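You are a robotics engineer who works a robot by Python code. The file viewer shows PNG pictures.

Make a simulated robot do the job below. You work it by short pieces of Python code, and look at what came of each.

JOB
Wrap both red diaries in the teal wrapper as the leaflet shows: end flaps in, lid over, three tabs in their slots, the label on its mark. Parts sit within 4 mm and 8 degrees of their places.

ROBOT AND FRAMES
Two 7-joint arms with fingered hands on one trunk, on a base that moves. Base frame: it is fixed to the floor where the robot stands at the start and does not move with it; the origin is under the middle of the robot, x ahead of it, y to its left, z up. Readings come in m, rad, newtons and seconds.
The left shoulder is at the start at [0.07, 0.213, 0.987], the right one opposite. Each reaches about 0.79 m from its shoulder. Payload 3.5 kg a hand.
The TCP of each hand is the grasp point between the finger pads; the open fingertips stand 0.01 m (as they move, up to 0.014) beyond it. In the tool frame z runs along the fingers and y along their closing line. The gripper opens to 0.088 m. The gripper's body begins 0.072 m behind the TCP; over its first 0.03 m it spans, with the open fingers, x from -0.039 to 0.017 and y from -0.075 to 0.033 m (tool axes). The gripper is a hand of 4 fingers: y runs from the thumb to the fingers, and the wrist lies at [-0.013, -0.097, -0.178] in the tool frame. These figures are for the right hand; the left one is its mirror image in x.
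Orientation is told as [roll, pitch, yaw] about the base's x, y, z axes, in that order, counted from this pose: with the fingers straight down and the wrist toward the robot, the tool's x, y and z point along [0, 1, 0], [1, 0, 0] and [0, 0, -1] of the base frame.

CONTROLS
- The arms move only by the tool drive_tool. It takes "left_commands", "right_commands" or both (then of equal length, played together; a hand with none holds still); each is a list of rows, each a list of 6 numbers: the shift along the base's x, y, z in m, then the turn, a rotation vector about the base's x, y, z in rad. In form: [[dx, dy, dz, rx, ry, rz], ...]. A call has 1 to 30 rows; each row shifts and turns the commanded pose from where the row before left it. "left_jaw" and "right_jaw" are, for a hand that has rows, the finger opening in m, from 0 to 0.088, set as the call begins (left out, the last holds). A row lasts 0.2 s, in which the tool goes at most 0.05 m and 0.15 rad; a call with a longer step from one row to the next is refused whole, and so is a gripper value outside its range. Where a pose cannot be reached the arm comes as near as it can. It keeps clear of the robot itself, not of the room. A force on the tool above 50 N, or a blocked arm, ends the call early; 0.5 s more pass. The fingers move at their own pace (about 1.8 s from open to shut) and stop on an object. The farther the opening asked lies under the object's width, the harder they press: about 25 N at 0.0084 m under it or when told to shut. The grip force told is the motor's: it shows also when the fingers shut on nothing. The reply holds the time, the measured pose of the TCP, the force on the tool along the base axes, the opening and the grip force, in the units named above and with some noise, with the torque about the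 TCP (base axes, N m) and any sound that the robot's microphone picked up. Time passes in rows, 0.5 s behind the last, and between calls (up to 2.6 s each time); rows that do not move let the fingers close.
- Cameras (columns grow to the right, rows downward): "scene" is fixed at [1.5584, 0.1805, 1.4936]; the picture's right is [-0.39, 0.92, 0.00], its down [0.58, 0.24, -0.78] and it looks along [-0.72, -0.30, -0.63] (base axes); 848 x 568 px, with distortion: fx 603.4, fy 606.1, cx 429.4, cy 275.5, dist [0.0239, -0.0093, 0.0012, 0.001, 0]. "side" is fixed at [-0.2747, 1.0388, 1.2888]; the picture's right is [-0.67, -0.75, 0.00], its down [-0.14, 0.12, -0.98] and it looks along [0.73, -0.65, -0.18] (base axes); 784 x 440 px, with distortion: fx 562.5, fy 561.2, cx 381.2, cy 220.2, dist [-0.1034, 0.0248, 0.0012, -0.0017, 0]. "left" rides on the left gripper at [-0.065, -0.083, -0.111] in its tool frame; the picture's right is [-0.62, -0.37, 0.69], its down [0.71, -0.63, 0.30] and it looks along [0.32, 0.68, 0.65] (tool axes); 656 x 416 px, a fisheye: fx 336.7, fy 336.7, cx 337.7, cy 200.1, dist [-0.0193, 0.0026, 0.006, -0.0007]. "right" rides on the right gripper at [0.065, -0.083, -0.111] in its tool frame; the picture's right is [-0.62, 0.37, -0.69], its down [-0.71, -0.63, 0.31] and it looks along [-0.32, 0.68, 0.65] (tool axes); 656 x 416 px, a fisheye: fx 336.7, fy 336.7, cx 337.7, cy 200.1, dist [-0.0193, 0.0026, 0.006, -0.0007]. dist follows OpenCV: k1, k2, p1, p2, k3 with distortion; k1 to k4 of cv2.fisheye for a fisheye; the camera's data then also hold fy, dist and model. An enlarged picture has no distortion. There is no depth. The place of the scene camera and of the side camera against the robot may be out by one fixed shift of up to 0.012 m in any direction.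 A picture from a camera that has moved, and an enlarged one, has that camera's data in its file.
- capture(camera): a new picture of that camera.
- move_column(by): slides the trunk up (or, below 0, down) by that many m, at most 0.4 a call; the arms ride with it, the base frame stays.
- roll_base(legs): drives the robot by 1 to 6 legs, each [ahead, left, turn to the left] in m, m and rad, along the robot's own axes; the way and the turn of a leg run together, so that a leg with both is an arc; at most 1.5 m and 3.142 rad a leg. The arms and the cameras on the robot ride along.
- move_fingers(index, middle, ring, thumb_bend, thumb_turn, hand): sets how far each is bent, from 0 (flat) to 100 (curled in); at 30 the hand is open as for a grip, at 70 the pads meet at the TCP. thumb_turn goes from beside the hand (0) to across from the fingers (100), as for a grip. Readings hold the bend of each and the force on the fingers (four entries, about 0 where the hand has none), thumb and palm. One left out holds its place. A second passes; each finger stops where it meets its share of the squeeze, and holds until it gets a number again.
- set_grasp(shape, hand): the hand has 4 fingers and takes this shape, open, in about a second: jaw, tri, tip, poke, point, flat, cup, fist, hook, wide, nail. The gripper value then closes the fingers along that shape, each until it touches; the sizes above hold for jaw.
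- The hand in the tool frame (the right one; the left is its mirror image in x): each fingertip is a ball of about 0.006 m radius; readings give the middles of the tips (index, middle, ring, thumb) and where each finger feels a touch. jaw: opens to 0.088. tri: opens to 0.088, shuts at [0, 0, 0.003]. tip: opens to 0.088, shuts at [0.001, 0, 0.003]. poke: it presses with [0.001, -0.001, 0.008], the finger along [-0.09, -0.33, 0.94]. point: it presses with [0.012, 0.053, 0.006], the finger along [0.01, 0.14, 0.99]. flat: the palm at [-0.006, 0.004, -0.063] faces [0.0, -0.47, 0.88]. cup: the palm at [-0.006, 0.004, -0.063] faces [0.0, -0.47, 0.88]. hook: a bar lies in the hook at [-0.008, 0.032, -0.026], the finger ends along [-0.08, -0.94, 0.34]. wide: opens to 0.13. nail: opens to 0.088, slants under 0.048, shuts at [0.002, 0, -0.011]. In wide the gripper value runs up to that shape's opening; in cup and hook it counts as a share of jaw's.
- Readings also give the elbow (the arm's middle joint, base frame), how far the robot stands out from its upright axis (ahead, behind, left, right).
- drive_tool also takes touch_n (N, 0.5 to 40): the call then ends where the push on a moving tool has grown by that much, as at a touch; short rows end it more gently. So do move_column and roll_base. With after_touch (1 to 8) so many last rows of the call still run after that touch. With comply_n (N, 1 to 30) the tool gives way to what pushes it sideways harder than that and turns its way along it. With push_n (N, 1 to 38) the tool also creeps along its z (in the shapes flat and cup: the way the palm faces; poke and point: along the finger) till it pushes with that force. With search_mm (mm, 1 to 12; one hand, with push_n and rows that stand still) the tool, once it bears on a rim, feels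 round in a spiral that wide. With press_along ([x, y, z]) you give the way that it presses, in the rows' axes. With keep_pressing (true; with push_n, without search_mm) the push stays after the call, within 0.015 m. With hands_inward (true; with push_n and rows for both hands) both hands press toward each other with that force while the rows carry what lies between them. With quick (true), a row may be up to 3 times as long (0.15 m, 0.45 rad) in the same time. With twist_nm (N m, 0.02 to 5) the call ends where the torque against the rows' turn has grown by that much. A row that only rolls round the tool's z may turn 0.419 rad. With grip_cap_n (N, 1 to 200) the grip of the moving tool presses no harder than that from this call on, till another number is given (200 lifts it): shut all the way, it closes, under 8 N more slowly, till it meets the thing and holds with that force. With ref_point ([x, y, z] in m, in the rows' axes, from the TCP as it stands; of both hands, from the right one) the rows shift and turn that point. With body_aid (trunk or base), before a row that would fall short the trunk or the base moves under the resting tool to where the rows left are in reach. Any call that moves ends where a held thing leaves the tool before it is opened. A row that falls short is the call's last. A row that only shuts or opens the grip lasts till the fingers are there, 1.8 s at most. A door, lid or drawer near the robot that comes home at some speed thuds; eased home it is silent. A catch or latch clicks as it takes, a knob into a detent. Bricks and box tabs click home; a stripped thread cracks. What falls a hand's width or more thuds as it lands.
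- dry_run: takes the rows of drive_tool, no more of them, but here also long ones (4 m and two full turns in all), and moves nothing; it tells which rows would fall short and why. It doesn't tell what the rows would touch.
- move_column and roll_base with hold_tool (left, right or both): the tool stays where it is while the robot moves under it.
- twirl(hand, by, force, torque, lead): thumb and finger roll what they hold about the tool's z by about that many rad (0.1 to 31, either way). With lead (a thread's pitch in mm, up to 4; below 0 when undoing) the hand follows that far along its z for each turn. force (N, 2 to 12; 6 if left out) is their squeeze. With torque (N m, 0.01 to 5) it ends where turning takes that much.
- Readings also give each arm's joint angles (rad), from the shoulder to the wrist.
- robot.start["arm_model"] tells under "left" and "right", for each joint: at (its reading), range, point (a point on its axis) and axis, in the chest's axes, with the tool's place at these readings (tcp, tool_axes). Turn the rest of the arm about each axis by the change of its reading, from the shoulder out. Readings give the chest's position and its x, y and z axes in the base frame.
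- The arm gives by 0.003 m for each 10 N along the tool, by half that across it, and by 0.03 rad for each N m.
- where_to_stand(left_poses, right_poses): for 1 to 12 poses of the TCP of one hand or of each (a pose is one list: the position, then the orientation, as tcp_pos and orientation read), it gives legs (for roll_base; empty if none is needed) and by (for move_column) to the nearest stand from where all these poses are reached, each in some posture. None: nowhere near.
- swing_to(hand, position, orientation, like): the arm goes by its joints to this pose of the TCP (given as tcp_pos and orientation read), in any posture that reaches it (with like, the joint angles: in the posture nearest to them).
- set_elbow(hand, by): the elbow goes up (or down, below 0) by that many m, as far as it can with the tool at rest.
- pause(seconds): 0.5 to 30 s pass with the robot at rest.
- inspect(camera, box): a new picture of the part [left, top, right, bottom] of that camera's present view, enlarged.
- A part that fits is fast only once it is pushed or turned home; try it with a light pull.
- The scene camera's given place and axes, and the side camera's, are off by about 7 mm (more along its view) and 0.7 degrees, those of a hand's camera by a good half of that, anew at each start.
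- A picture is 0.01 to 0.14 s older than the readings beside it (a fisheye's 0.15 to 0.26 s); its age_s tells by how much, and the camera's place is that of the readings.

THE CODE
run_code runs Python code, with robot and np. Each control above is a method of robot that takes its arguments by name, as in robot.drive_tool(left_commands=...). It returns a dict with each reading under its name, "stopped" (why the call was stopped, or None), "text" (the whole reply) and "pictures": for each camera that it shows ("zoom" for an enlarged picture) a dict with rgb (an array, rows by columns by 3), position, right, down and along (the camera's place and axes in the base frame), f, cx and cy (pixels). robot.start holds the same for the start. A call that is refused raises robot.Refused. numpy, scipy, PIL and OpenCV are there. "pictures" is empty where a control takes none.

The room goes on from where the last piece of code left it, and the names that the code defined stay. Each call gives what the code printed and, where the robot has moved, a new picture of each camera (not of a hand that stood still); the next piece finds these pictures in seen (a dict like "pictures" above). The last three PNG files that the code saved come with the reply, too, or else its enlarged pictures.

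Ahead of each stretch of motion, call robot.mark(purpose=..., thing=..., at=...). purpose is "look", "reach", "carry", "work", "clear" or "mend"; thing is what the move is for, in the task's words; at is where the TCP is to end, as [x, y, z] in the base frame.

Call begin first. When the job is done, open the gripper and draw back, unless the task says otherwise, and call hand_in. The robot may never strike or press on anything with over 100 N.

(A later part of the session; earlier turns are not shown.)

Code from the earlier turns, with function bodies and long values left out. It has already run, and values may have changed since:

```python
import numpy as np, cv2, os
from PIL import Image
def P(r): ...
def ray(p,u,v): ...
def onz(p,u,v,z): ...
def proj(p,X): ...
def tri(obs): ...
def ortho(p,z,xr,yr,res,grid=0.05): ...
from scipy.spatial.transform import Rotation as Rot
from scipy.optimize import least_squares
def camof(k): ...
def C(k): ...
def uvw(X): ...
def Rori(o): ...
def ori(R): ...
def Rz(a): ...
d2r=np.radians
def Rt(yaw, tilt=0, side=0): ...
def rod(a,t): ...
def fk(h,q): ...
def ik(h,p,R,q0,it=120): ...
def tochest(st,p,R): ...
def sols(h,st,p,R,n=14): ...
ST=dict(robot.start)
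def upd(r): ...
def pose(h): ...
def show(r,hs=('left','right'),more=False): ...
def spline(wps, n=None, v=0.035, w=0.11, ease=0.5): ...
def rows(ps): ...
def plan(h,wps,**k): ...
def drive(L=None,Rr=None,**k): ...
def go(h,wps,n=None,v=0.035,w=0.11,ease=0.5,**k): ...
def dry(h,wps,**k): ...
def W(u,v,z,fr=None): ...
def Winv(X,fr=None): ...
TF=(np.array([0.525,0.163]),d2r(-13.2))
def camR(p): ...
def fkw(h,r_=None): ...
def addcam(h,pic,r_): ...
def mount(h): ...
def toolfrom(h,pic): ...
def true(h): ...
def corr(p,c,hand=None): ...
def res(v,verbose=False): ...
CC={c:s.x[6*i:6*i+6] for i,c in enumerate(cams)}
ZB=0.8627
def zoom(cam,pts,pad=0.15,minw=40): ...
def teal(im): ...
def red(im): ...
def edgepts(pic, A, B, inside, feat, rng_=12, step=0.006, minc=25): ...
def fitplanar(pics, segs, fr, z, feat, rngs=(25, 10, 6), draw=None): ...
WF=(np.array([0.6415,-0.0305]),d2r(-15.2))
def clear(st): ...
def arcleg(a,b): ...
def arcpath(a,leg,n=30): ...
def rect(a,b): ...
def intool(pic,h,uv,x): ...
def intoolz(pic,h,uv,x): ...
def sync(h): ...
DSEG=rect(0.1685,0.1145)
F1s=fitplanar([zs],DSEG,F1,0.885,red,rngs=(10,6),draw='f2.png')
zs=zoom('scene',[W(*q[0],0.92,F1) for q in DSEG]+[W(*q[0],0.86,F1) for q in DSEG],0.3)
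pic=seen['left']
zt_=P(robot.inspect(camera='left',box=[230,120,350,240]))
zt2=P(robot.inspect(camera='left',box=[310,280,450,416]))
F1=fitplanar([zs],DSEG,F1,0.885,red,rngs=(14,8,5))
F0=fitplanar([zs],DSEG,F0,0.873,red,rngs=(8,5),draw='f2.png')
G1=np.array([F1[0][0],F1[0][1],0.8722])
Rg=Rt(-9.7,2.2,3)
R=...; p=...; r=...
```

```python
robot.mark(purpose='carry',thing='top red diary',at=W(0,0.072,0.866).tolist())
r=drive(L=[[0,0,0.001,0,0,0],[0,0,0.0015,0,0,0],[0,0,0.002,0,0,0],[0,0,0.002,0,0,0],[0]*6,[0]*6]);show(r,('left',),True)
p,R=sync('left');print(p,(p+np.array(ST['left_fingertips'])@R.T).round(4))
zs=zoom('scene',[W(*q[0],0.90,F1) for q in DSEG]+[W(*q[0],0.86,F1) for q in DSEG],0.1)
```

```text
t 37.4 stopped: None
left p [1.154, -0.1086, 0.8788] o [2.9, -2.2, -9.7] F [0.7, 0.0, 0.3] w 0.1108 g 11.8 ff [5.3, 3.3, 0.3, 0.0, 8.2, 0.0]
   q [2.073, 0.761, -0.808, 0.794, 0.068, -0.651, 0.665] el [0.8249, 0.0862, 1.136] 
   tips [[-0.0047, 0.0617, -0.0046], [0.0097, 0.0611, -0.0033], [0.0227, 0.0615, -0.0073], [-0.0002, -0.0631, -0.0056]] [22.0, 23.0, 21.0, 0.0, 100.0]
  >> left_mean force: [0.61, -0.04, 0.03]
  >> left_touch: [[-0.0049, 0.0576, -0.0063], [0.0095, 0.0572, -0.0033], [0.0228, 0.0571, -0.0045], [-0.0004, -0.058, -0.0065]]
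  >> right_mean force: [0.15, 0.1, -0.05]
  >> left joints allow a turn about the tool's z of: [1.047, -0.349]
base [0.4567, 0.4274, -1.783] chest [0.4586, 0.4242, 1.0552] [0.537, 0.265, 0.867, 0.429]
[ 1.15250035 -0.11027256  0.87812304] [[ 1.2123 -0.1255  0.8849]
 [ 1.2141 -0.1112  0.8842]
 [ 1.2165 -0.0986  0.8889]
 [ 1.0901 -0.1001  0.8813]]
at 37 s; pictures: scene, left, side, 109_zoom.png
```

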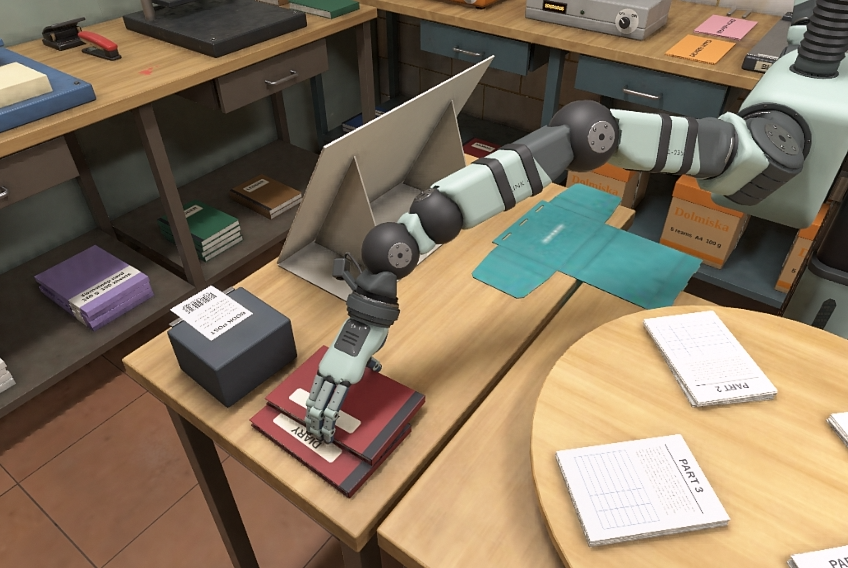

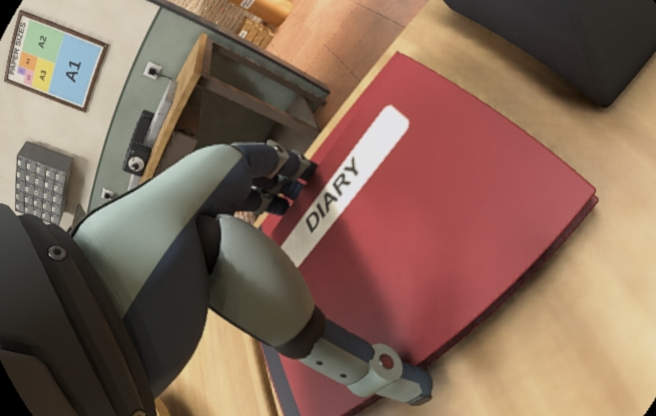

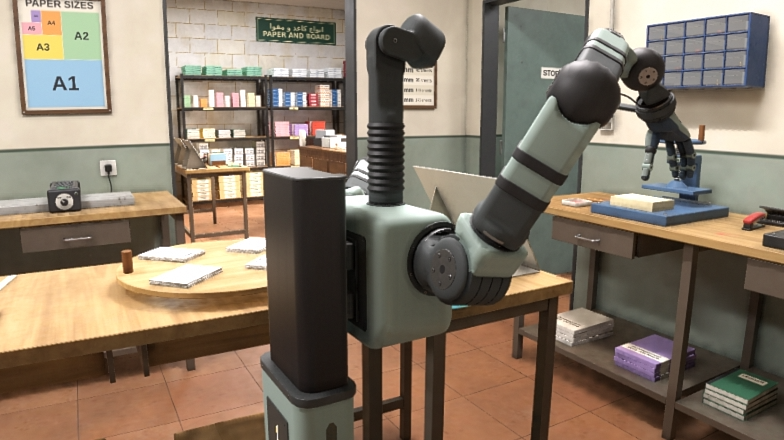

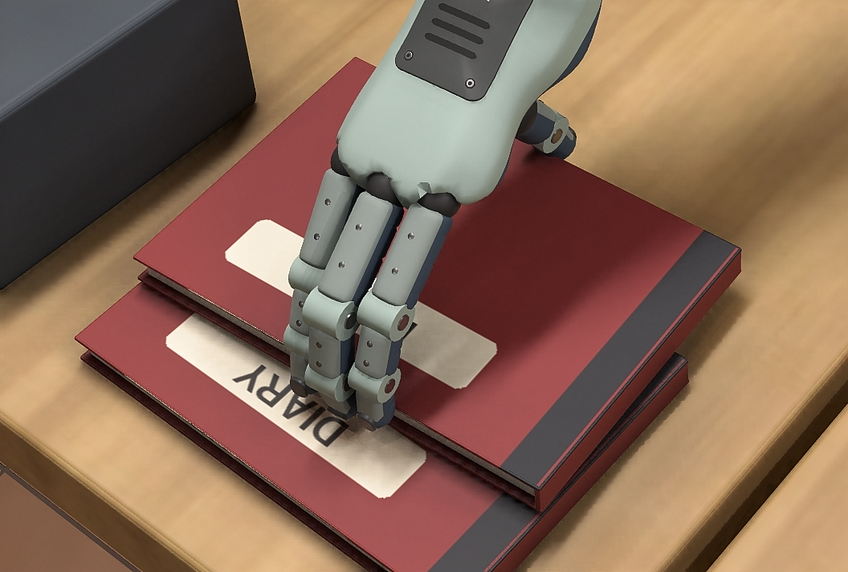

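```python
def fit3d(pics,segs,T0,feat,rngs=(14,8,5),draw=None,use=None,prior=None,minc=25):
    # T0=(pos,R) of a plane figure; returns refined pose
    p0,R0=T0;x=np.zeros(6)
    def T(y):return p0+y[:3],Rot.from_rotvec(y[3:]).as_matrix()@R0
    for rg in rngs:
        p,R=T(x);D=[]
        for pi,pic in enumerate(pics):
            for si,(a,b) in enumerate(segs):
                if use is not None and si not in use[pi]:continue
                A,B=p+R@[*a,0],p+R@[*b,0];t=(B-A)/np.linalg.norm(B-A)
                for q in edgepts(pic,A,B,np.cross(R[:,2],t),feat,rg,minc=minc):D.append((pi,si,*ray(pic,*q)))
        def rs(y,pr=True):
            p,R=T(y);o=[]
            for pi,si,c,d in D:
                A,B=p+R@[*segs[si][0],0],p+R@[*segs[si][1],0];n=np.cross(d,B-A);o.append((A-c)@n/np.linalg.norm(n))
            if pr:o+=list(y*(prior if prior is not None else np.r_[0.01,0.01,0.01,0.001,0.001,0.001]))
            return np.array(o)
        x=least_squares(rs,x,loss='cauchy',f_scale=0.0005,x_scale=[1,1,1,10,10,10]).x
    e=rs(x,False);key=np.array([d[0]*100+d[1] for d in D]);p,R=T(x)
    print('fit3d',p.round(4),np.degrees(Rot.from_matrix(R).as_euler('xyz')).round(2),{int(k):(int((key==k).sum()),round(float(1000*np.median(e[key==k])),1)) for k in np.unique(key)})
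    if draw:
        ims=[]
        for pic in pics:
            im=pic['rgb'].copy()
            for a,b in segs:
                q=proj(pic,[p+R@[*a,0],p+R@[*b,0]]);cv2.line(im,tuple((q[0]*16).astype(int)),tuple((q[1]*16).astype(int)),(255,255,0),1,cv2.LINE_AA,4)
            ims.append(cv2.resize(im,(int(im.shape[1]*600/im.shape[0]),600),interpolation=cv2.INTER_AREA))
        Image.fromarray(np.hstack(ims)).save(draw)
    return p,R
zl=corr(P(robot.inspect(camera='left',box=[230,20,640,416])),CC['left'])
Td=fit3d([zs,zl],DSEG,(np.r_[F1[0],0.886],Rz(F1[1])),red,draw='f1.png',use=[[0,1,2],[0,1]])
Td=fit3d([zs],DSEG,(np.r_[F1[0],0.886],Rz(F1[1])),red,use=[[0,1,2]],prior=np.r_[0.2,0.2,0.01,0.002,0.002,0.001])
print(F1)
zt_=P(robot.inspect(camera='scene',box=[285,400,365,454]))
Image.fromarray(zt_['rgb']).save('a.png')
```

```text
fit3d [ 1.1503 -0.1144  0.8854] [  1.83   3.19 -98.95] {0: (14, -0.1), 1: (19, 0.0), 2: (7, -0.0), 100: (15, 0.0), 101: (19, -0.0)}
fit3d [ 1.1489 -0.1103  0.8852] [  1.79  -0.22 -99.27] {0: (14, -0.0), 1: (19, -0.0), 2: (18, 0.0)}
(array([ 1.15201102, -0.11108035]), np.float64(-1.7405218303794487))
at 37 s; pictures: f1.png, a.png
```

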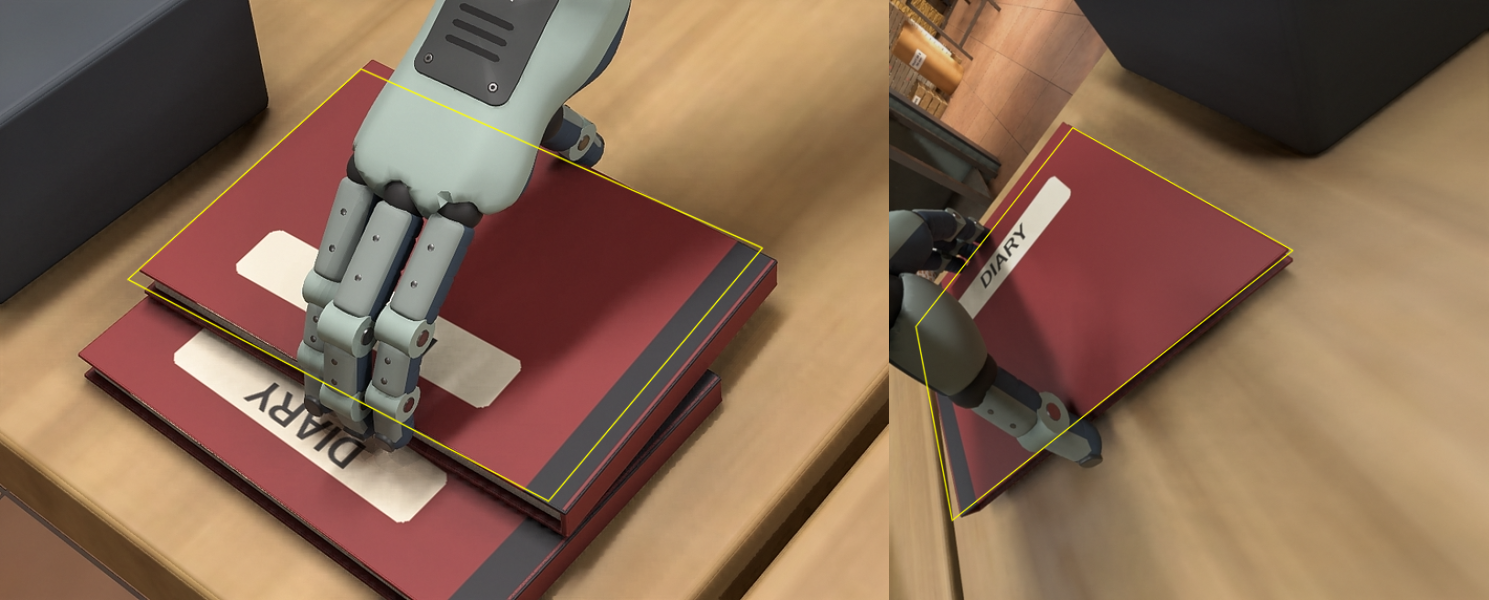

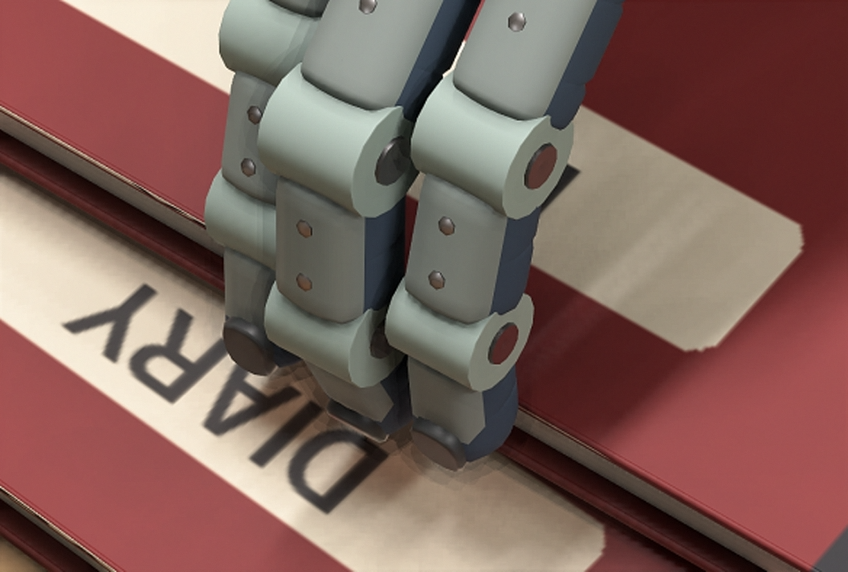

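```python
def pnp(obs_,T0,prior=np.r_[1,1,1,0.1,0.1,0.1]):
    p0,R0=T0
    def rs(y):
        R=Rot.from_rotvec(y[3:]).as_matrix()@R0
        return np.r_[np.concatenate([proj(pic,p0+y[:3]+R@np.array(X,float))[0]-uv for pic,X,uv in obs_]),y*prior]
    s_=least_squares(rs,np.zeros(6),x_scale=[1,1,1,10,10,10]);y=s_.x;R=Rot.from_rotvec(y[3:]).as_matrix()@R0
    print('pnp',(p0+y[:3]).round(4),np.degrees(Rot.from_matrix(R).as_euler('xyz')).round(2),s_.fun[:-6].round(1));return p0+y[:3],R
a,b=0.08425,0.05725
T=pnp([(zs,(a,-b,0),(359,57)),(zs,(a,b,0),(133,258)),(zs,(-a,b,0),(536,488)),(zs,(-a,-b,0),(741,250))],(np.r_[F1[0],0.886],Rz(F1[1])))
Td=fit3d([zs,zl],DSEG,T,red,rngs=(6,4),draw='f1.png',use=[[0,1,2],[0,1]])
p,R=sync('left');print(((p+np.array(ST['left_fingertips'])@R.T-Td[0])@Td[1]).round(4))
```

```text
pnp [ 1.1493 -0.1096  0.8856] [  1.93   0.44 -99.68] [-0.7  1.2  0.6 -1.2 -0.2  1.1  0.3 -1.1]
fit3d [ 1.1502 -0.109   0.887 ] [  2.01  -0.34 -99.22] {0: (14, 0.0), 1: (19, -0.0), 2: (18, 0.0), 100: (13, 0.0)}
[[ 0.0064  0.0638 -0.0044]
 [-0.0081  0.0633 -0.0049]
 [-0.0209  0.0638 -0.0002]
 [ 0.0008 -0.061  -0.0036]]
at 37 s; pictures: f1.png
```

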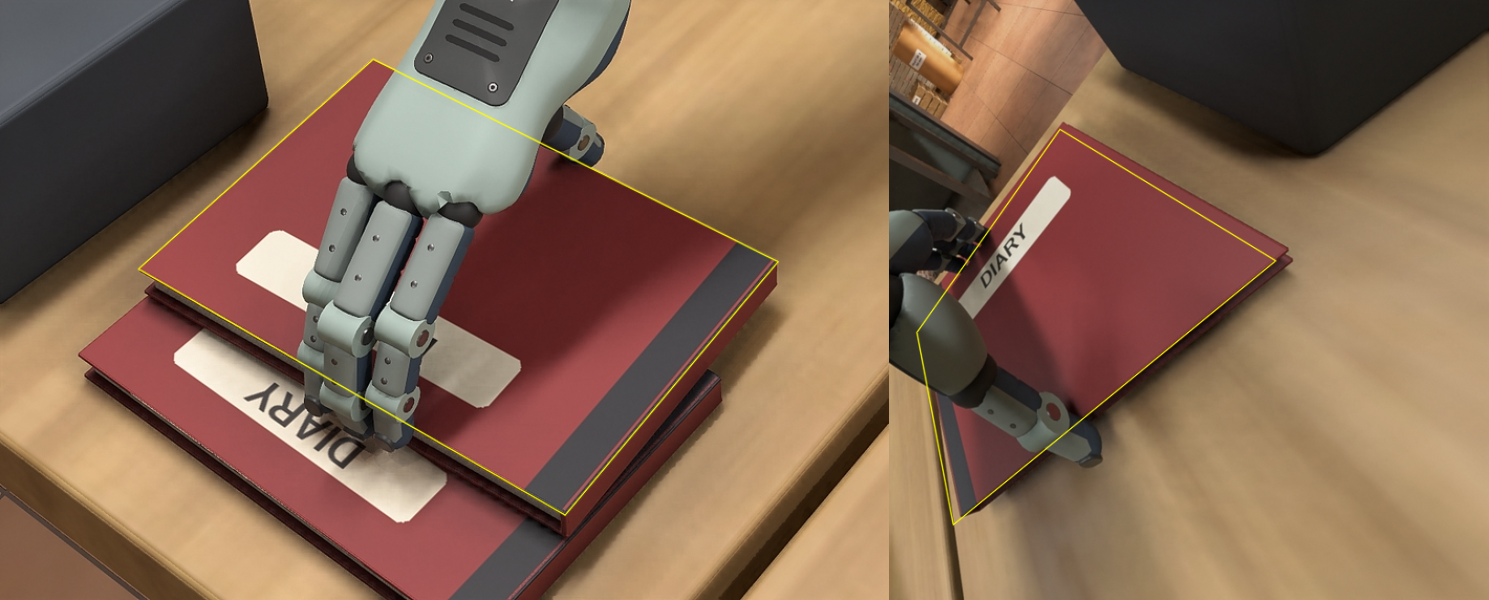

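```python
r=drive(L=[[0,0,0.002,0,0,0],[0,0,0.003,0,0,0],[0,0,0.003,0,0,0],[0,0,0.002,0,0,0],[0]*6,[0]*6]);show(r,('left',),True)
p,R=sync('left');print(p)
zs=zoom('scene',[W(*q[0],0.91,F1) for q in DSEG]+[W(*q[0],0.86,F1) for q in DSEG],0.1)
zl=corr(P(robot.inspect(camera='left',box=[230,20,640,416])),CC['left'])
```

```text
t 38.9 stopped: None
left p [1.1521, -0.1098, 0.8887] o [2.9, -2.2, -9.7] F [0.1, -0.4, -1.4] w 0.1106 g 12.1 ff [6.5, 4.3, 2.6, 0.0, 12.4, 0.0]
   q [2.094, 0.752, -0.822, 0.792, 0.07, -0.668, 0.656] el [0.8231, 0.0872, 1.1396] 
   tips [[-0.0047, 0.0617, -0.0046], [0.0097, 0.0611, -0.0033], [0.0229, 0.0597, -0.0048], [-0.0013, -0.0622, -0.006]] [22.0, 23.0, 23.0, 0.0, 100.0]
  >> left_mean force: [-0.04, 0.09, -1.9]
  >> left_touch: [[-0.0062, 0.0568, -0.0059], [0.0088, 0.0574, -0.003], [0.0217, 0.0575, -0.0036], [-0.0023, -0.0581, -0.0065]]
  >> right_mean force: [-0.21, 0.38, 0.06]
  >> left joints allow a turn about the tool's z of: [1.047, -0.349]
base [0.4567, 0.4274, -1.783] chest [0.4587, 0.4241, 1.0552] [0.537, 0.265, 0.866, 0.429]
[ 1.15197715 -0.11068618  0.88778691]
at 39 s; pictures: scene, left, side, 117_zoom.png, 118_zoom.png
```

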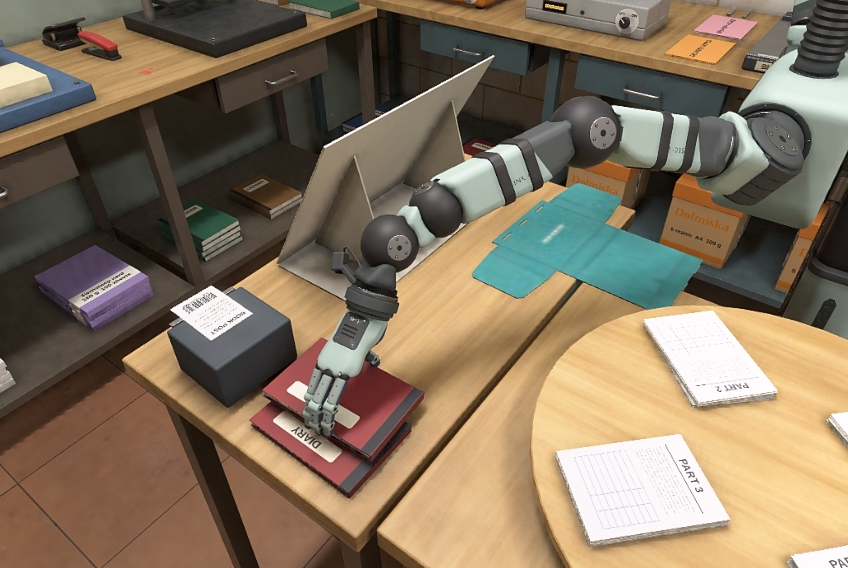

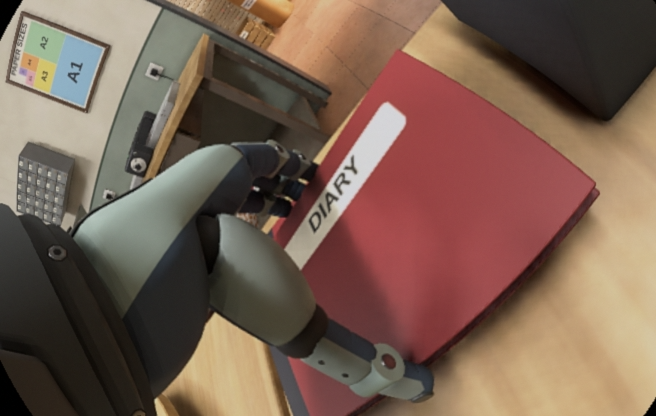

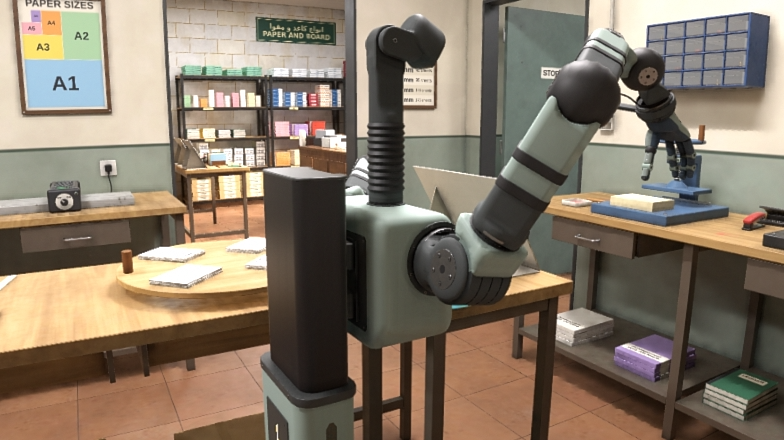

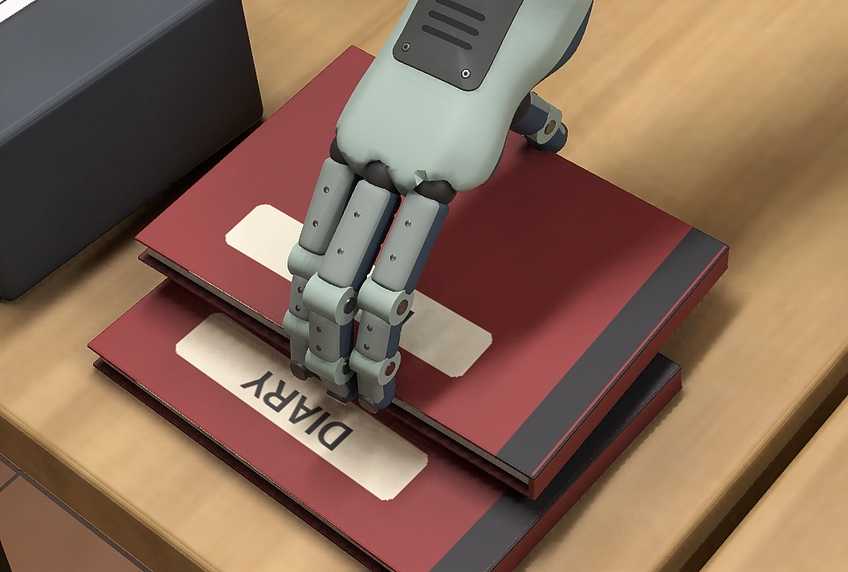

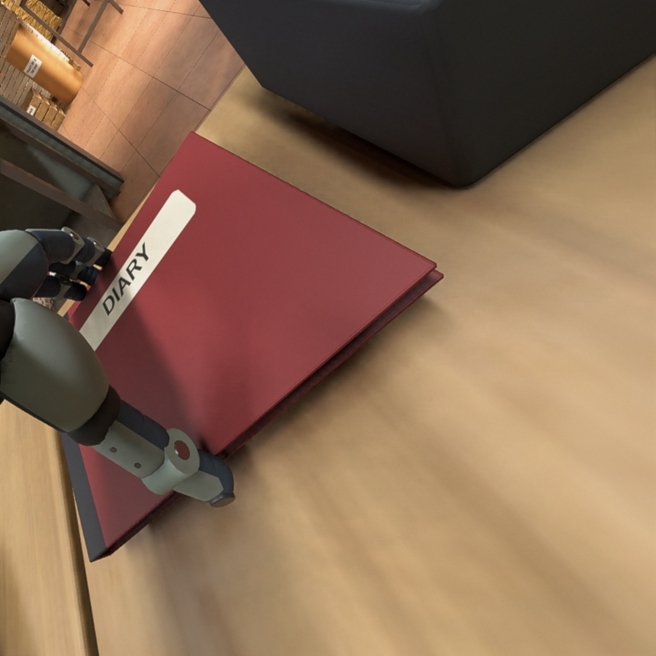

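```python
a,b=0.08425,0.05725
oS=[(zs,(a,-b,0),(352,45)),(zs,(a,b,0),(135,238)),(zs,(-a,b,0),(531,478)),(zs,(-a,-b,0),(728,245))]
oL=[(zl,(a,-b,0),(436,264)),(zl,(a,b,0),(191,131)),(zl,(-a,-b,0),(89,561))]
Ts=pnp(oS,Td);Tl=pnp(oL,Ts);Tb=pnp(oS+oL,Ts)
p,R=sync('left')
def rel(Ta,Tb):return Ta[1].T@(Tb[0]-Ta[0]),Ta[1].T@Tb[1]
def comp(Ta,Tb):return Ta[0]+Ta[1]@Tb[0],Ta[1]@Tb[1]
def inv(T):return -T[1].T@T[0],T[1].T
for T in(Ts,Tl,Tb):print(rel((p,R),T)[0].round(4),((p+np.array(ST['left_fingertips'])@R.T-T[0])@T[1]).round(4).tolist())
IH=rel((p,R),Tb)
def toolfor(T,IH):return comp(T,inv(IH))
def Tdiary(z,du=0,dv=0):return W(du,0.0725+dv,z),Rz(WF[1])
hov=toolfor(Tdiary(ZB+0.012+0.015),IH);print(hov[0],np.degrees(ori(hov[1])))
Rl=lambda y:Rz(d2r(y+9.7))@R
wp=[(W(0.655,-0.115,0.905,TF),Rl(-9)),(W(0.56,-0.092,0.91,TF),Rl(2)),(W(0.38,-0.075,0.91,TF),Rl(35)),(W(0.22,-0.083,0.90,TF),Rl(66)),hov]
print(len(plan('left',wp,v=0.03,w=0.09)));dry('left',wp,v=0.03,w=0.09)
def simq(h,ps):
    q=np.array(ST[h+'_joint angles']);A=np.array(ST['chest axes']).T;c=np.array(ST['chest position']);out=[]
    for p_,R_ in ps:
        q,e=ik(h,A.T@(p_-c),A.T@R_,q);out.append((q,e,c+fk(h,q)[2]@A.T))
    return out
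for q,e,pts in simq('left',spline([(p,R)]+wp,n=8)):print(q.round(2),round(e,4),Winv(pts[3],TF),Winv(pts[4],TF),Winv(pts[5],TF))
```

```text
pnp [ 1.1476 -0.1122  0.8938] [  1.79  -3.03 -99.19] [ 0.5  0.  -0.4  0.   0.3  0.  -0.4 -0.1]
pnp [ 1.1502 -0.1147  0.8934] [  2.15  -2.55 -99.08] [-0.  0.  0. -0.  0.  0.]
pnp [ 1.1486 -0.1129  0.8943] [  1.72  -3.53 -98.98] [-3.9 -0.9 -4.7  0.1 -2.3  1.8 -3.7  0.7  0.2  5.  -3.   1.7 -0.2  6.9]
[-0.0019 -0.0038 -0.0063] [[0.0034, 0.0655, -0.0015], [-0.0111, 0.0651, -0.0013], [-0.024, 0.0638, 0.0016], [-0.0013, -0.0584, -0.0007]]
[-0.004  -0.0009 -0.0058] [[0.0014, 0.0626, -0.0012], [-0.013, 0.0621, -0.0011], [-0.026, 0.0609, 0.0016], [-0.0034, -0.0613, 0.0003]]
[-0.0024 -0.0027 -0.0067] [[0.003, 0.0644, -0.0018], [-0.0115, 0.064, -0.0015], [-0.0244, 0.0628, 0.0015], [-0.0022, -0.0595, -0.0011]]
[0.65820485 0.04299889 0.88330463] [ 6.48027956 -0.49121073 73.90419436]
23
every row is in reach
left fingertips at the last pose, as now bent (base frame): [[0.681, 0.101, 0.889], [0.668, 0.105, 0.889], [0.654, 0.108, 0.892], [0.643, -0.016, 0.889]]
[ 2.09  0.74 -0.82  0.79  0.07 -0.67  0.66] 0.0 [ 0.3094 -0.0072  1.1368] [ 0.5042 -0.1037  1.0848] [ 0.569  -0.1262  1.062 ]
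[ 2.25  0.6  -0.89  1.09  0.13 -0.58  0.67] 0.0 [ 0.2796 -0.0128  1.1847] [ 0.4704 -0.1015  1.1095] [ 0.5349 -0.1177  1.0812]
[ 2.36  0.41 -0.87  1.44  0.25 -0.51  0.8 ] 0.0 [ 0.2328 -0.0206  1.2262] [ 0.4087 -0.1067  1.1187] [ 0.4717 -0.1156  1.0842]
[ 2.41  0.24 -0.78  1.67  0.39 -0.58  1.04] 0.0 [ 0.185  -0.0269  1.2502] [ 0.3397 -0.1219  1.1199] [ 0.4025 -0.1267  1.0842]
[ 2.46  0.11 -0.63  1.83  0.52 -0.76  1.33] 0.0 [ 0.1434 -0.026   1.2662] [ 0.2715 -0.1363  1.12  ] [ 0.3341 -0.1426  1.0842]
[ 2.51  0.04 -0.45  1.9   0.6  -0.98  1.65] 0.0 [ 0.1187 -0.0198  1.2764] [ 0.2141 -0.1486  1.1207] [ 0.2747 -0.1614  1.0833]
[ 2.55  0.05 -0.25  1.93  0.64 -1.15  1.98] 0.0 [ 0.1176 -0.0122  1.2831] [ 0.171  -0.1567  1.1212] [ 0.2256 -0.1776  1.0785]
[ 2.58  0.15 -0.04  1.95  0.66 -1.23  2.32] 0.0 [ 0.1398 -0.0042  1.2858] [ 0.1431 -0.1573  1.123 ] [ 0.1862 -0.185   1.072 ]
[ 2.57  0.27  0.12  1.98  0.64 -1.21  2.56] 0.0001 [ 0.1699 -0.0026  1.2785] [ 0.1304 -0.1541  1.119 ] [ 0.1597 -0.1851  1.0605]
at 39 s; pictures: scene, side
```

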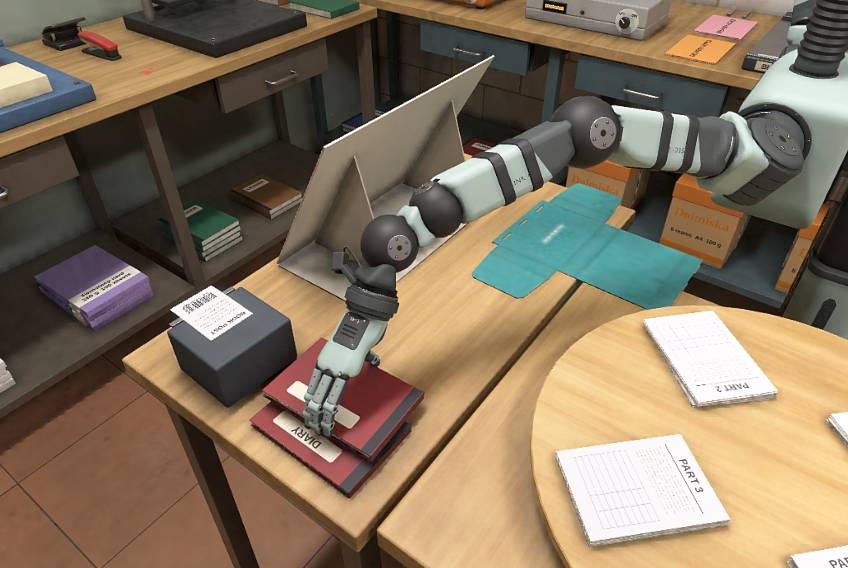

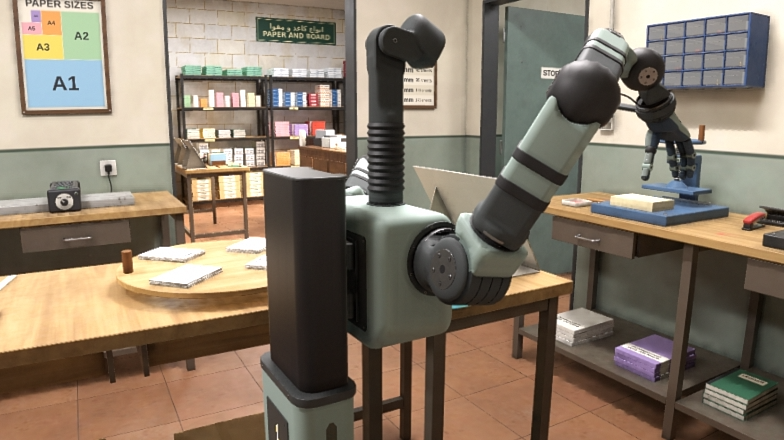

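```python
zl0=zl
r=upd(robot.pause(seconds=2.0));show(r,('left',),True)
zl=corr(P(robot.inspect(camera='left',box=[230,20,640,416])),CC['left'])
def track(p0,p1,pts,w=14):
    g0=cv2.cvtColor(p0['rgb'],cv2.COLOR_RGB2GRAY);g1=cv2.cvtColor(p1['rgb'],cv2.COLOR_RGB2GRAY)
    g1=np.clip(g1*(g0.mean()/g1.mean()),0,255).astype(np.uint8)
    q,st_,er=cv2.calcOpticalFlowPyrLK(g0,g1,np.float32(pts).reshape(-1,1,2),None,winSize=(2*w+1,2*w+1),maxLevel=2);return (q.reshape(-1,2)-pts).round(2)
print(track(zl0,zl,np.array([(436,264),(191,131),(178,190),(125,280),(89,561),(182,450)],float)))
```

```text
t 40.9 stopped: None
left p [1.1521, -0.1099, 0.8886] o [2.9, -2.2, -9.7] F [0.1, 0.2, -1.4] w 0.1106 g 12.3 ff [6.4, 4.7, 3.5, 0.0, 13.7, 0.1]
   q [2.094, 0.752, -0.822, 0.792, 0.07, -0.668, 0.656] el [0.8231, 0.0872, 1.1396] 
   tips [[-0.0047, 0.0617, -0.0046], [0.0097, 0.0611, -0.0033], [0.0226, 0.0587, -0.0051], [0.0006, -0.0623, -0.006]] [22.0, 23.0, 23.0, 0.0, 100.0]
  >> left_mean force: [0.09, -0.04, -1.85]
  >> left_touch: [[-0.0047, 0.0573, -0.0061], [0.0087, 0.0573, -0.0031], [0.0216, 0.0572, -0.0006], [-0.0003, -0.0573, -0.0062]]
  >> right_mean force: [0.04, -0.13, -0.09]
base [0.4567, 0.4274, -1.783] chest [0.4587, 0.4241, 1.0552] [0.537, 0.265, 0.866, 0.429]
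[[-5.76 -2.59]
 [ 0.94 -0.46]
 [-5.11 -1.96]
 [-1.36 -0.24]
 [ 0.67 -2.97]
 [-2.8   1.79]]
at 41 s; pictures: scene, side, 124_zoom.png
```

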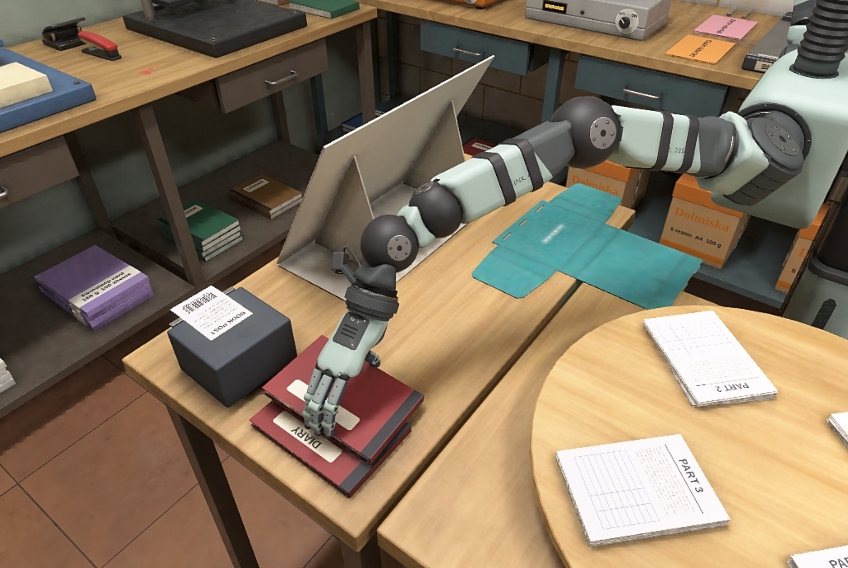

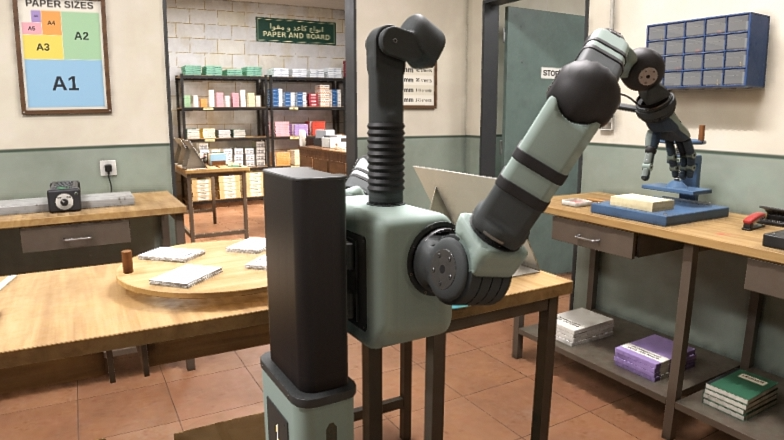

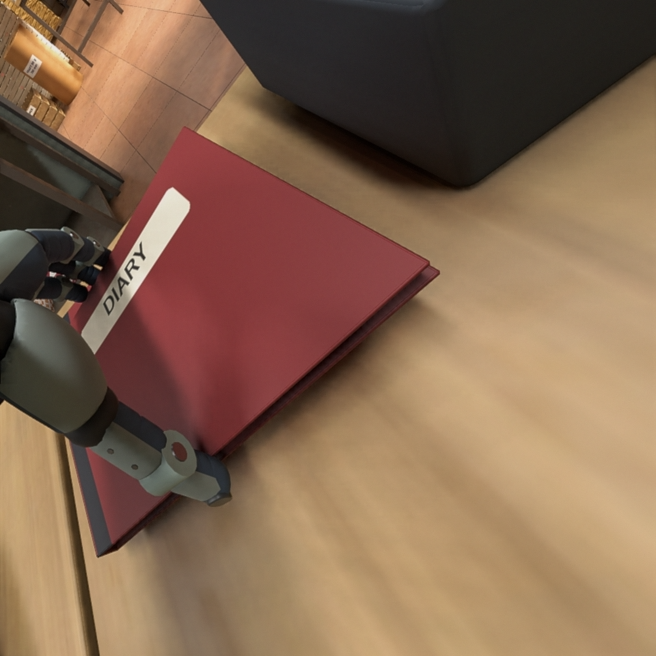

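```python
p,R=sync('left')
robot.mark(purpose='mend',thing='top red diary',at=[1.151,-0.111,0.874])
Rg=Rt(-9.4,1.5,0)
r=go('left',[(np.r_[p[:2],0.8795],Rg)],n=4,touch_n=5);show(r,('left',))
r=drive(L=[[0]*6]*2,left_jaw=0.118);show(r,('left',),True)
p,R=sync('left');print(p)
zs=zoom('scene',[W(*q[0],0.91,F1) for q in DSEG]+[W(*q[0],0.86,F1) for q in DSEG],0.1)
F1=fitplanar([zs],DSEG,(np.array([1.149,-0.112]),d2r(-99.2)),0.885,red,rngs=(14,8,5),draw='f1.png')
print([Winv(x,F1) for x in p+np.array(ST['left_fingertips'])@R.T])
```

```text
t 42.3 stopped: None
left p [1.1524, -0.1095, 0.8801] o [0.2, -1.5, -9.3] F [-0.4, 0.5, -0.4] w 0.1099 g 12.4 ff [4.7, 4.5, 4.8, 0.0, 12.4, 0.0]
  >> left_touch: [[-0.0049, 0.0561, -0.0027], [0.0107, 0.0576, -0.0027], [0.0218, 0.0573, -0.0035], [0.0003, -0.0575, -0.0061]]
  >> left joints allow a turn about the tool's z of: [1.047, -0.349]
t 43.5 stopped: None
left p [1.1525, -0.1092, 0.8801] o [0.1, -1.5, -9.3] F [0.1, 0.8, 0.1] w 0.1198 g 0.0 ff [0.1, 0.1, 0.0, 0.0, 0.0, 0.1]
   q [2.117, 0.77, -0.801, 0.826, 0.063, -0.62, 0.667] el [0.8263, 0.0914, 1.1396] 
   tips [[-0.0044, 0.0648, -0.0076], [0.0096, 0.0652, -0.0059], [0.0233, 0.0644, -0.0094], [-0.0009, -0.0658, -0.0086]] [19.0, 20.0, 18.0, 0.0, 100.0]
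  >> left_mean force: [-0.22, 0.28, 0.16]
  >> right_mean force: [0.22, -0.01, -0.1]
  >> left joints allow a turn about the tool's z of: [1.047, -0.349]
base [0.4567, 0.4274, -1.783] chest [0.4584, 0.4243, 1.0552] [0.536, 0.265, 0.87, 0.429]
[ 1.14971744 -0.11064793  0.87904807]
fit [ 1.1487 -0.1113] -98.69 n 52 med 0.06 per edge {0: (15, 0.1), 1: (19, -0.0), 2: (18, 0.1)}
[array([0.0045, 0.0654, 0.8883]), array([-0.0095,  0.0661,  0.8867]), array([-0.0232,  0.0654,  0.8902]), array([-8.000e-04, -6.510e-02,  8.859e-01])]
at 44 s; pictures: scene, left, side, f1.png
```

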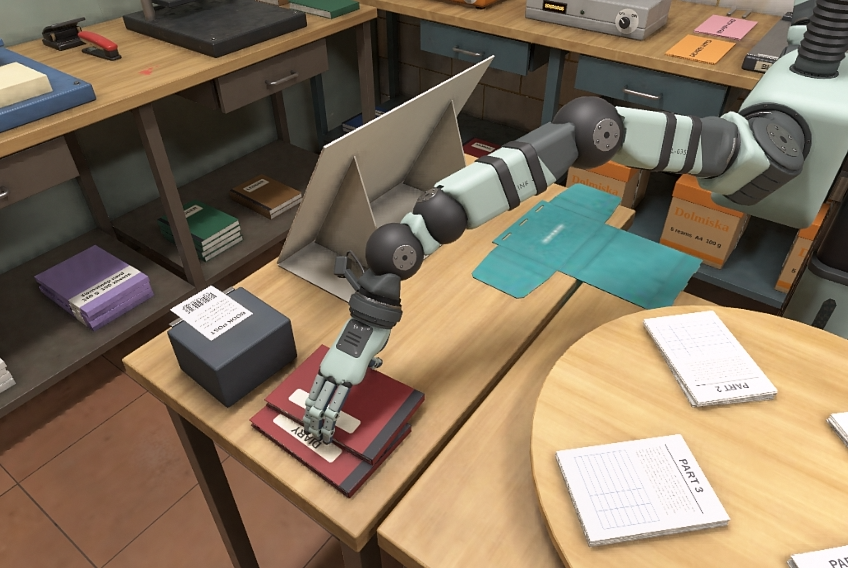

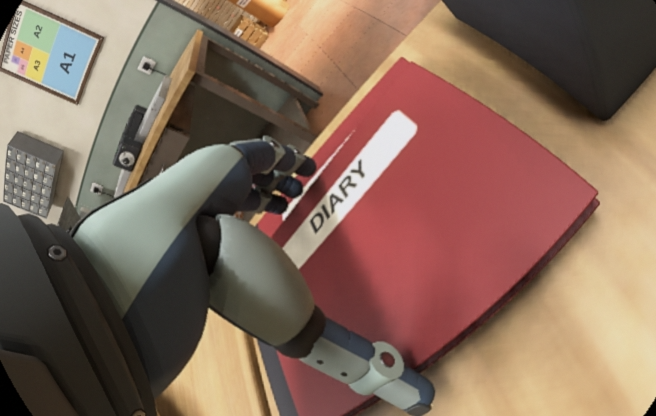

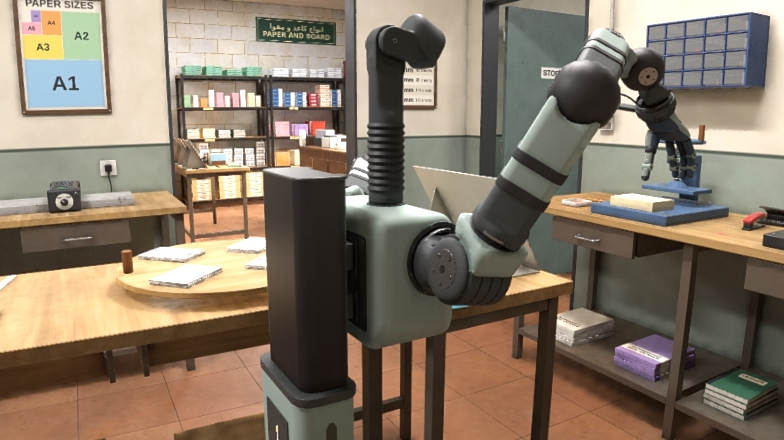

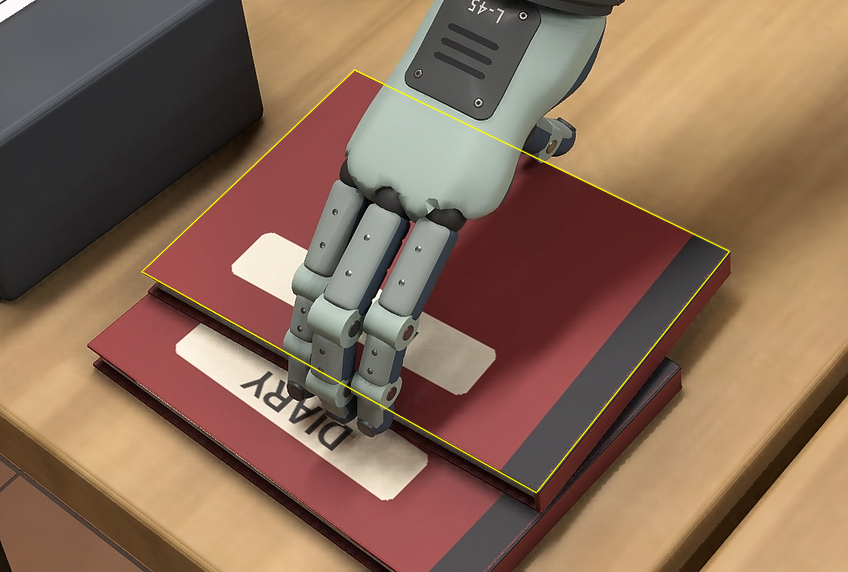

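```python
r=drive(L=[[0,0,-0.0015,0,0,0],[0,0,-0.001,0,0,0]]+[[0]*6]*2,left_jaw=0.10,grip_cap_n=10);show(r,('left',),True)
p,R=sync('left');print([Winv(x,F1) for x in p+np.array(ST['left_fingertips'])@R.T])
r=drive(L=[[0,0,-0.002,0,0,0]]*4+[[0]*6]*2);show(r,('left',),True)
p,R=sync('left');print([Winv(x,F1) for x in p+np.array(ST['left_fingertips'])@R.T])
zs=zoom('scene',[W(*q[0],0.91,F1) for q in DSEG]+[W(*q[0],0.86,F1) for q in DSEG],0.1)
```

```text
t 44.8 stopped: None
left p [1.1526, -0.1097, 0.8798] o [0.1, -1.6, -9.4] F [-0.7, 0.7, 4.3] w 0.1108 g 9.7 ff [5.7, 3.1, 2.2, 0.1, 12.1, 0.1]
   q [2.108, 0.775, -0.796, 0.815, 0.063, -0.621, 0.668] el [0.8262, 0.0946, 1.1392] 
   tips [[-0.0047, 0.0603, -0.0036], [0.0094, 0.0611, -0.004], [0.0226, 0.0599, -0.0043], [-0.0013, -0.0612, -0.0058]] [22.0, 23.0, 22.0, 0.0, 100.0]
  >> left_mean force: [0.32, 0.19, 3.39]
  >> left_touch: [[-0.0046, 0.0567, -0.0028], [0.009, 0.0564, -0.0028], [0.0234, 0.0567, -0.003], [-0.0002, -0.0579, -0.0058]]
  >> right_mean force: [-0.11, 0.24, -0.29]
  >> left joints allow a turn about the tool's z of: [1.047, -0.349]
base [0.4567, 0.4274, -1.783] chest [0.4566, 0.4244, 1.0546] [0.536, 0.265, 0.867, 0.43]
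[array([0.0051, 0.0627, 0.8846]), array([-0.009 ,  0.0637,  0.885 ]), array([-0.0222,  0.0627,  0.8853]), array([-0.    , -0.0588,  0.8834])]
t 46.1 stopped: None
left p [1.1518, -0.1098, 0.8779] o [-0.2, -1.9, -9.5] F [1.0, -0.1, 14.1] w 0.11 g 9.3 ff [7.0, 3.9, 2.1, 0.0, 13.6, 0.0]
   q [2.1, 0.78, -0.789, 0.81, 0.063, -0.616, 0.67] el [0.8293, 0.0933, 1.1359] 
   tips [[-0.0047, 0.0613, -0.0038], [0.0087, 0.0609, -0.003], [0.0237, 0.0607, -0.0054], [-0.0012, -0.0632, -0.0061]] [22.0, 23.0, 22.0, 0.0, 100.0]
  >> left_mean force: [1.27, 0.14, 14.12]
  >> left_touch: [[-0.0047, 0.0574, -0.0039], [0.0098, 0.057, -0.0042], [0.0233, 0.0576, -0.0051], [-0.0007, -0.0578, -0.0064]]
  >> right_mean force: [0.35, 0.16, 0.0]
  >> left joints allow a turn about the tool's z of: [1.047, -0.349]
base [0.4567, 0.4274, -1.783] chest [0.4537, 0.4254, 1.055] [0.536, 0.265, 0.866, 0.432]
[array([0.0045, 0.0627, 0.8844]), array([-0.0089,  0.0625,  0.8835]), array([-0.0239,  0.0624,  0.8859]), array([-7.000e-04, -6.180e-02,  8.829e-01])]
at 46 s; pictures: scene, left, side, 138_zoom.png
```

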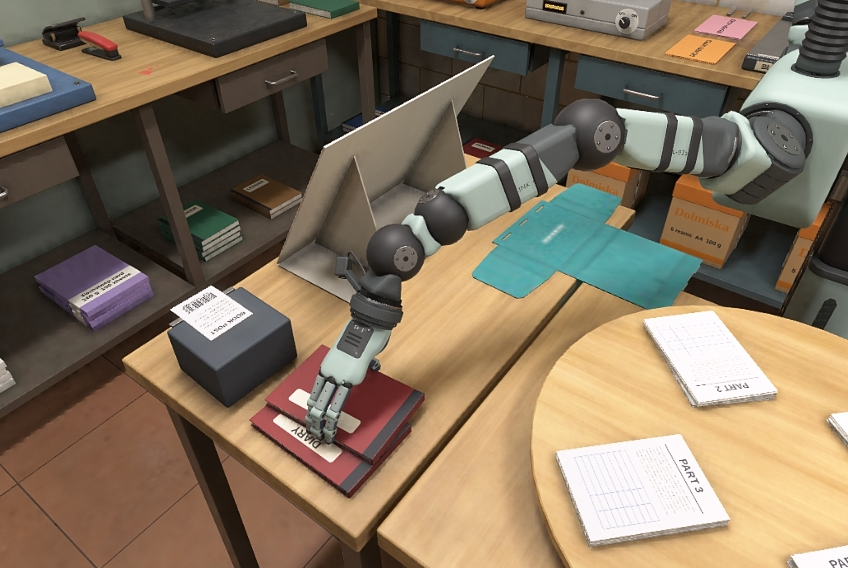

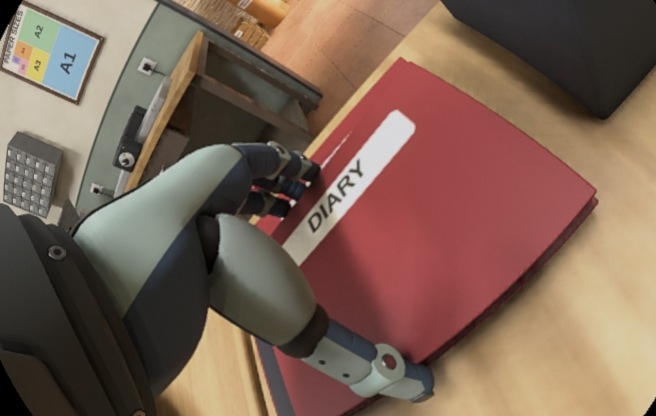

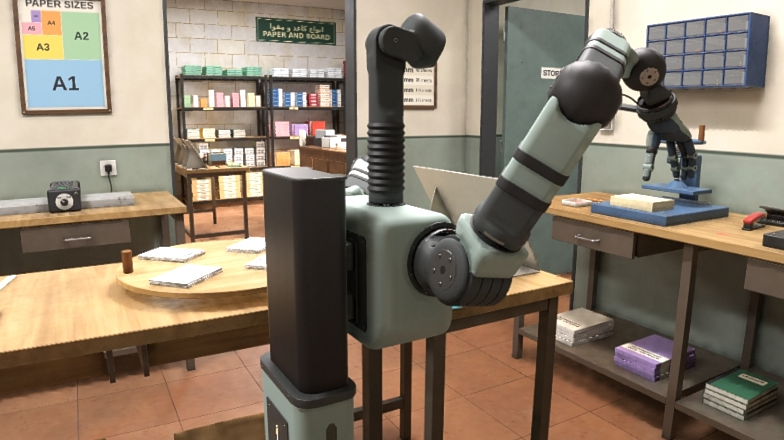

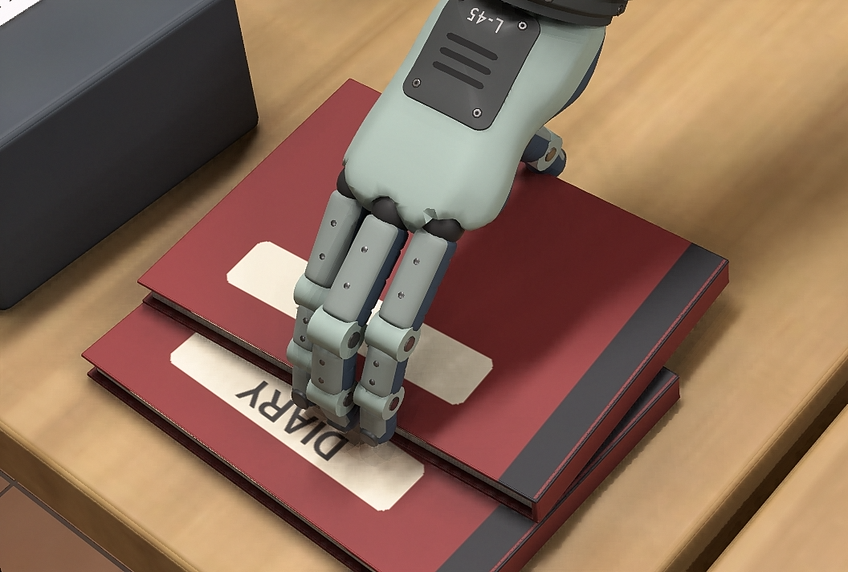

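```python
r=drive(L=[[0]*6]*3,left_jaw=0.10,grip_cap_n=4);show(r,('left',),True)
p,R=sync('left');print([Winv(x,F1) for x in p+np.array(ST['left_fingertips'])@R.T])
zs=zoom('scene',[W(*q[0],0.91,F1) for q in DSEG]+[W(*q[0],0.86,F1) for q in DSEG],0.1)
```

```text
t 46.9 stopped: None
left p [1.1516, -0.1099, 0.8775] o [-0.2, -1.9, -9.4] F [0.9, 0.7, 14.0] w 0.1103 g 4.8 ff [4.9, 2.6, 1.8, 0.0, 10.3, 0.0]
   q [2.1, 0.778, -0.789, 0.812, 0.063, -0.614, 0.672] el [0.8293, 0.0933, 1.1359] 
   tips [[-0.0043, 0.0616, -0.0045], [0.009, 0.0622, -0.0027], [0.0237, 0.0607, -0.0054], [-0.0012, -0.0632, -0.0061]] [22.0, 22.0, 21.0, 0.0, 100.0]
  >> left_mean force: [0.92, -0.09, 14.05]
  >> left_touch: [[-0.0056, 0.0583, -0.0032], [0.0089, 0.056, -0.0025], [0.0227, 0.0567, -0.0042], [0.0, -0.0567, -0.008]]
  >> right_mean force: [0.05, 0.02, 0.06]
  >> left joints allow a turn about the tool's z of: [1.047, -0.349]
base [0.4567, 0.4274, -1.783] chest [0.4537, 0.4253, 1.0549] [0.536, 0.265, 0.866, 0.432]
[array([0.0042, 0.0628, 0.8848]), array([-0.009 ,  0.0636,  0.883 ]), array([-0.0238,  0.0622,  0.8856]), array([-4.000e-04, -6.190e-02,  8.825e-01])]
at 47 s; pictures: scene, side, 143_zoom.png
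```

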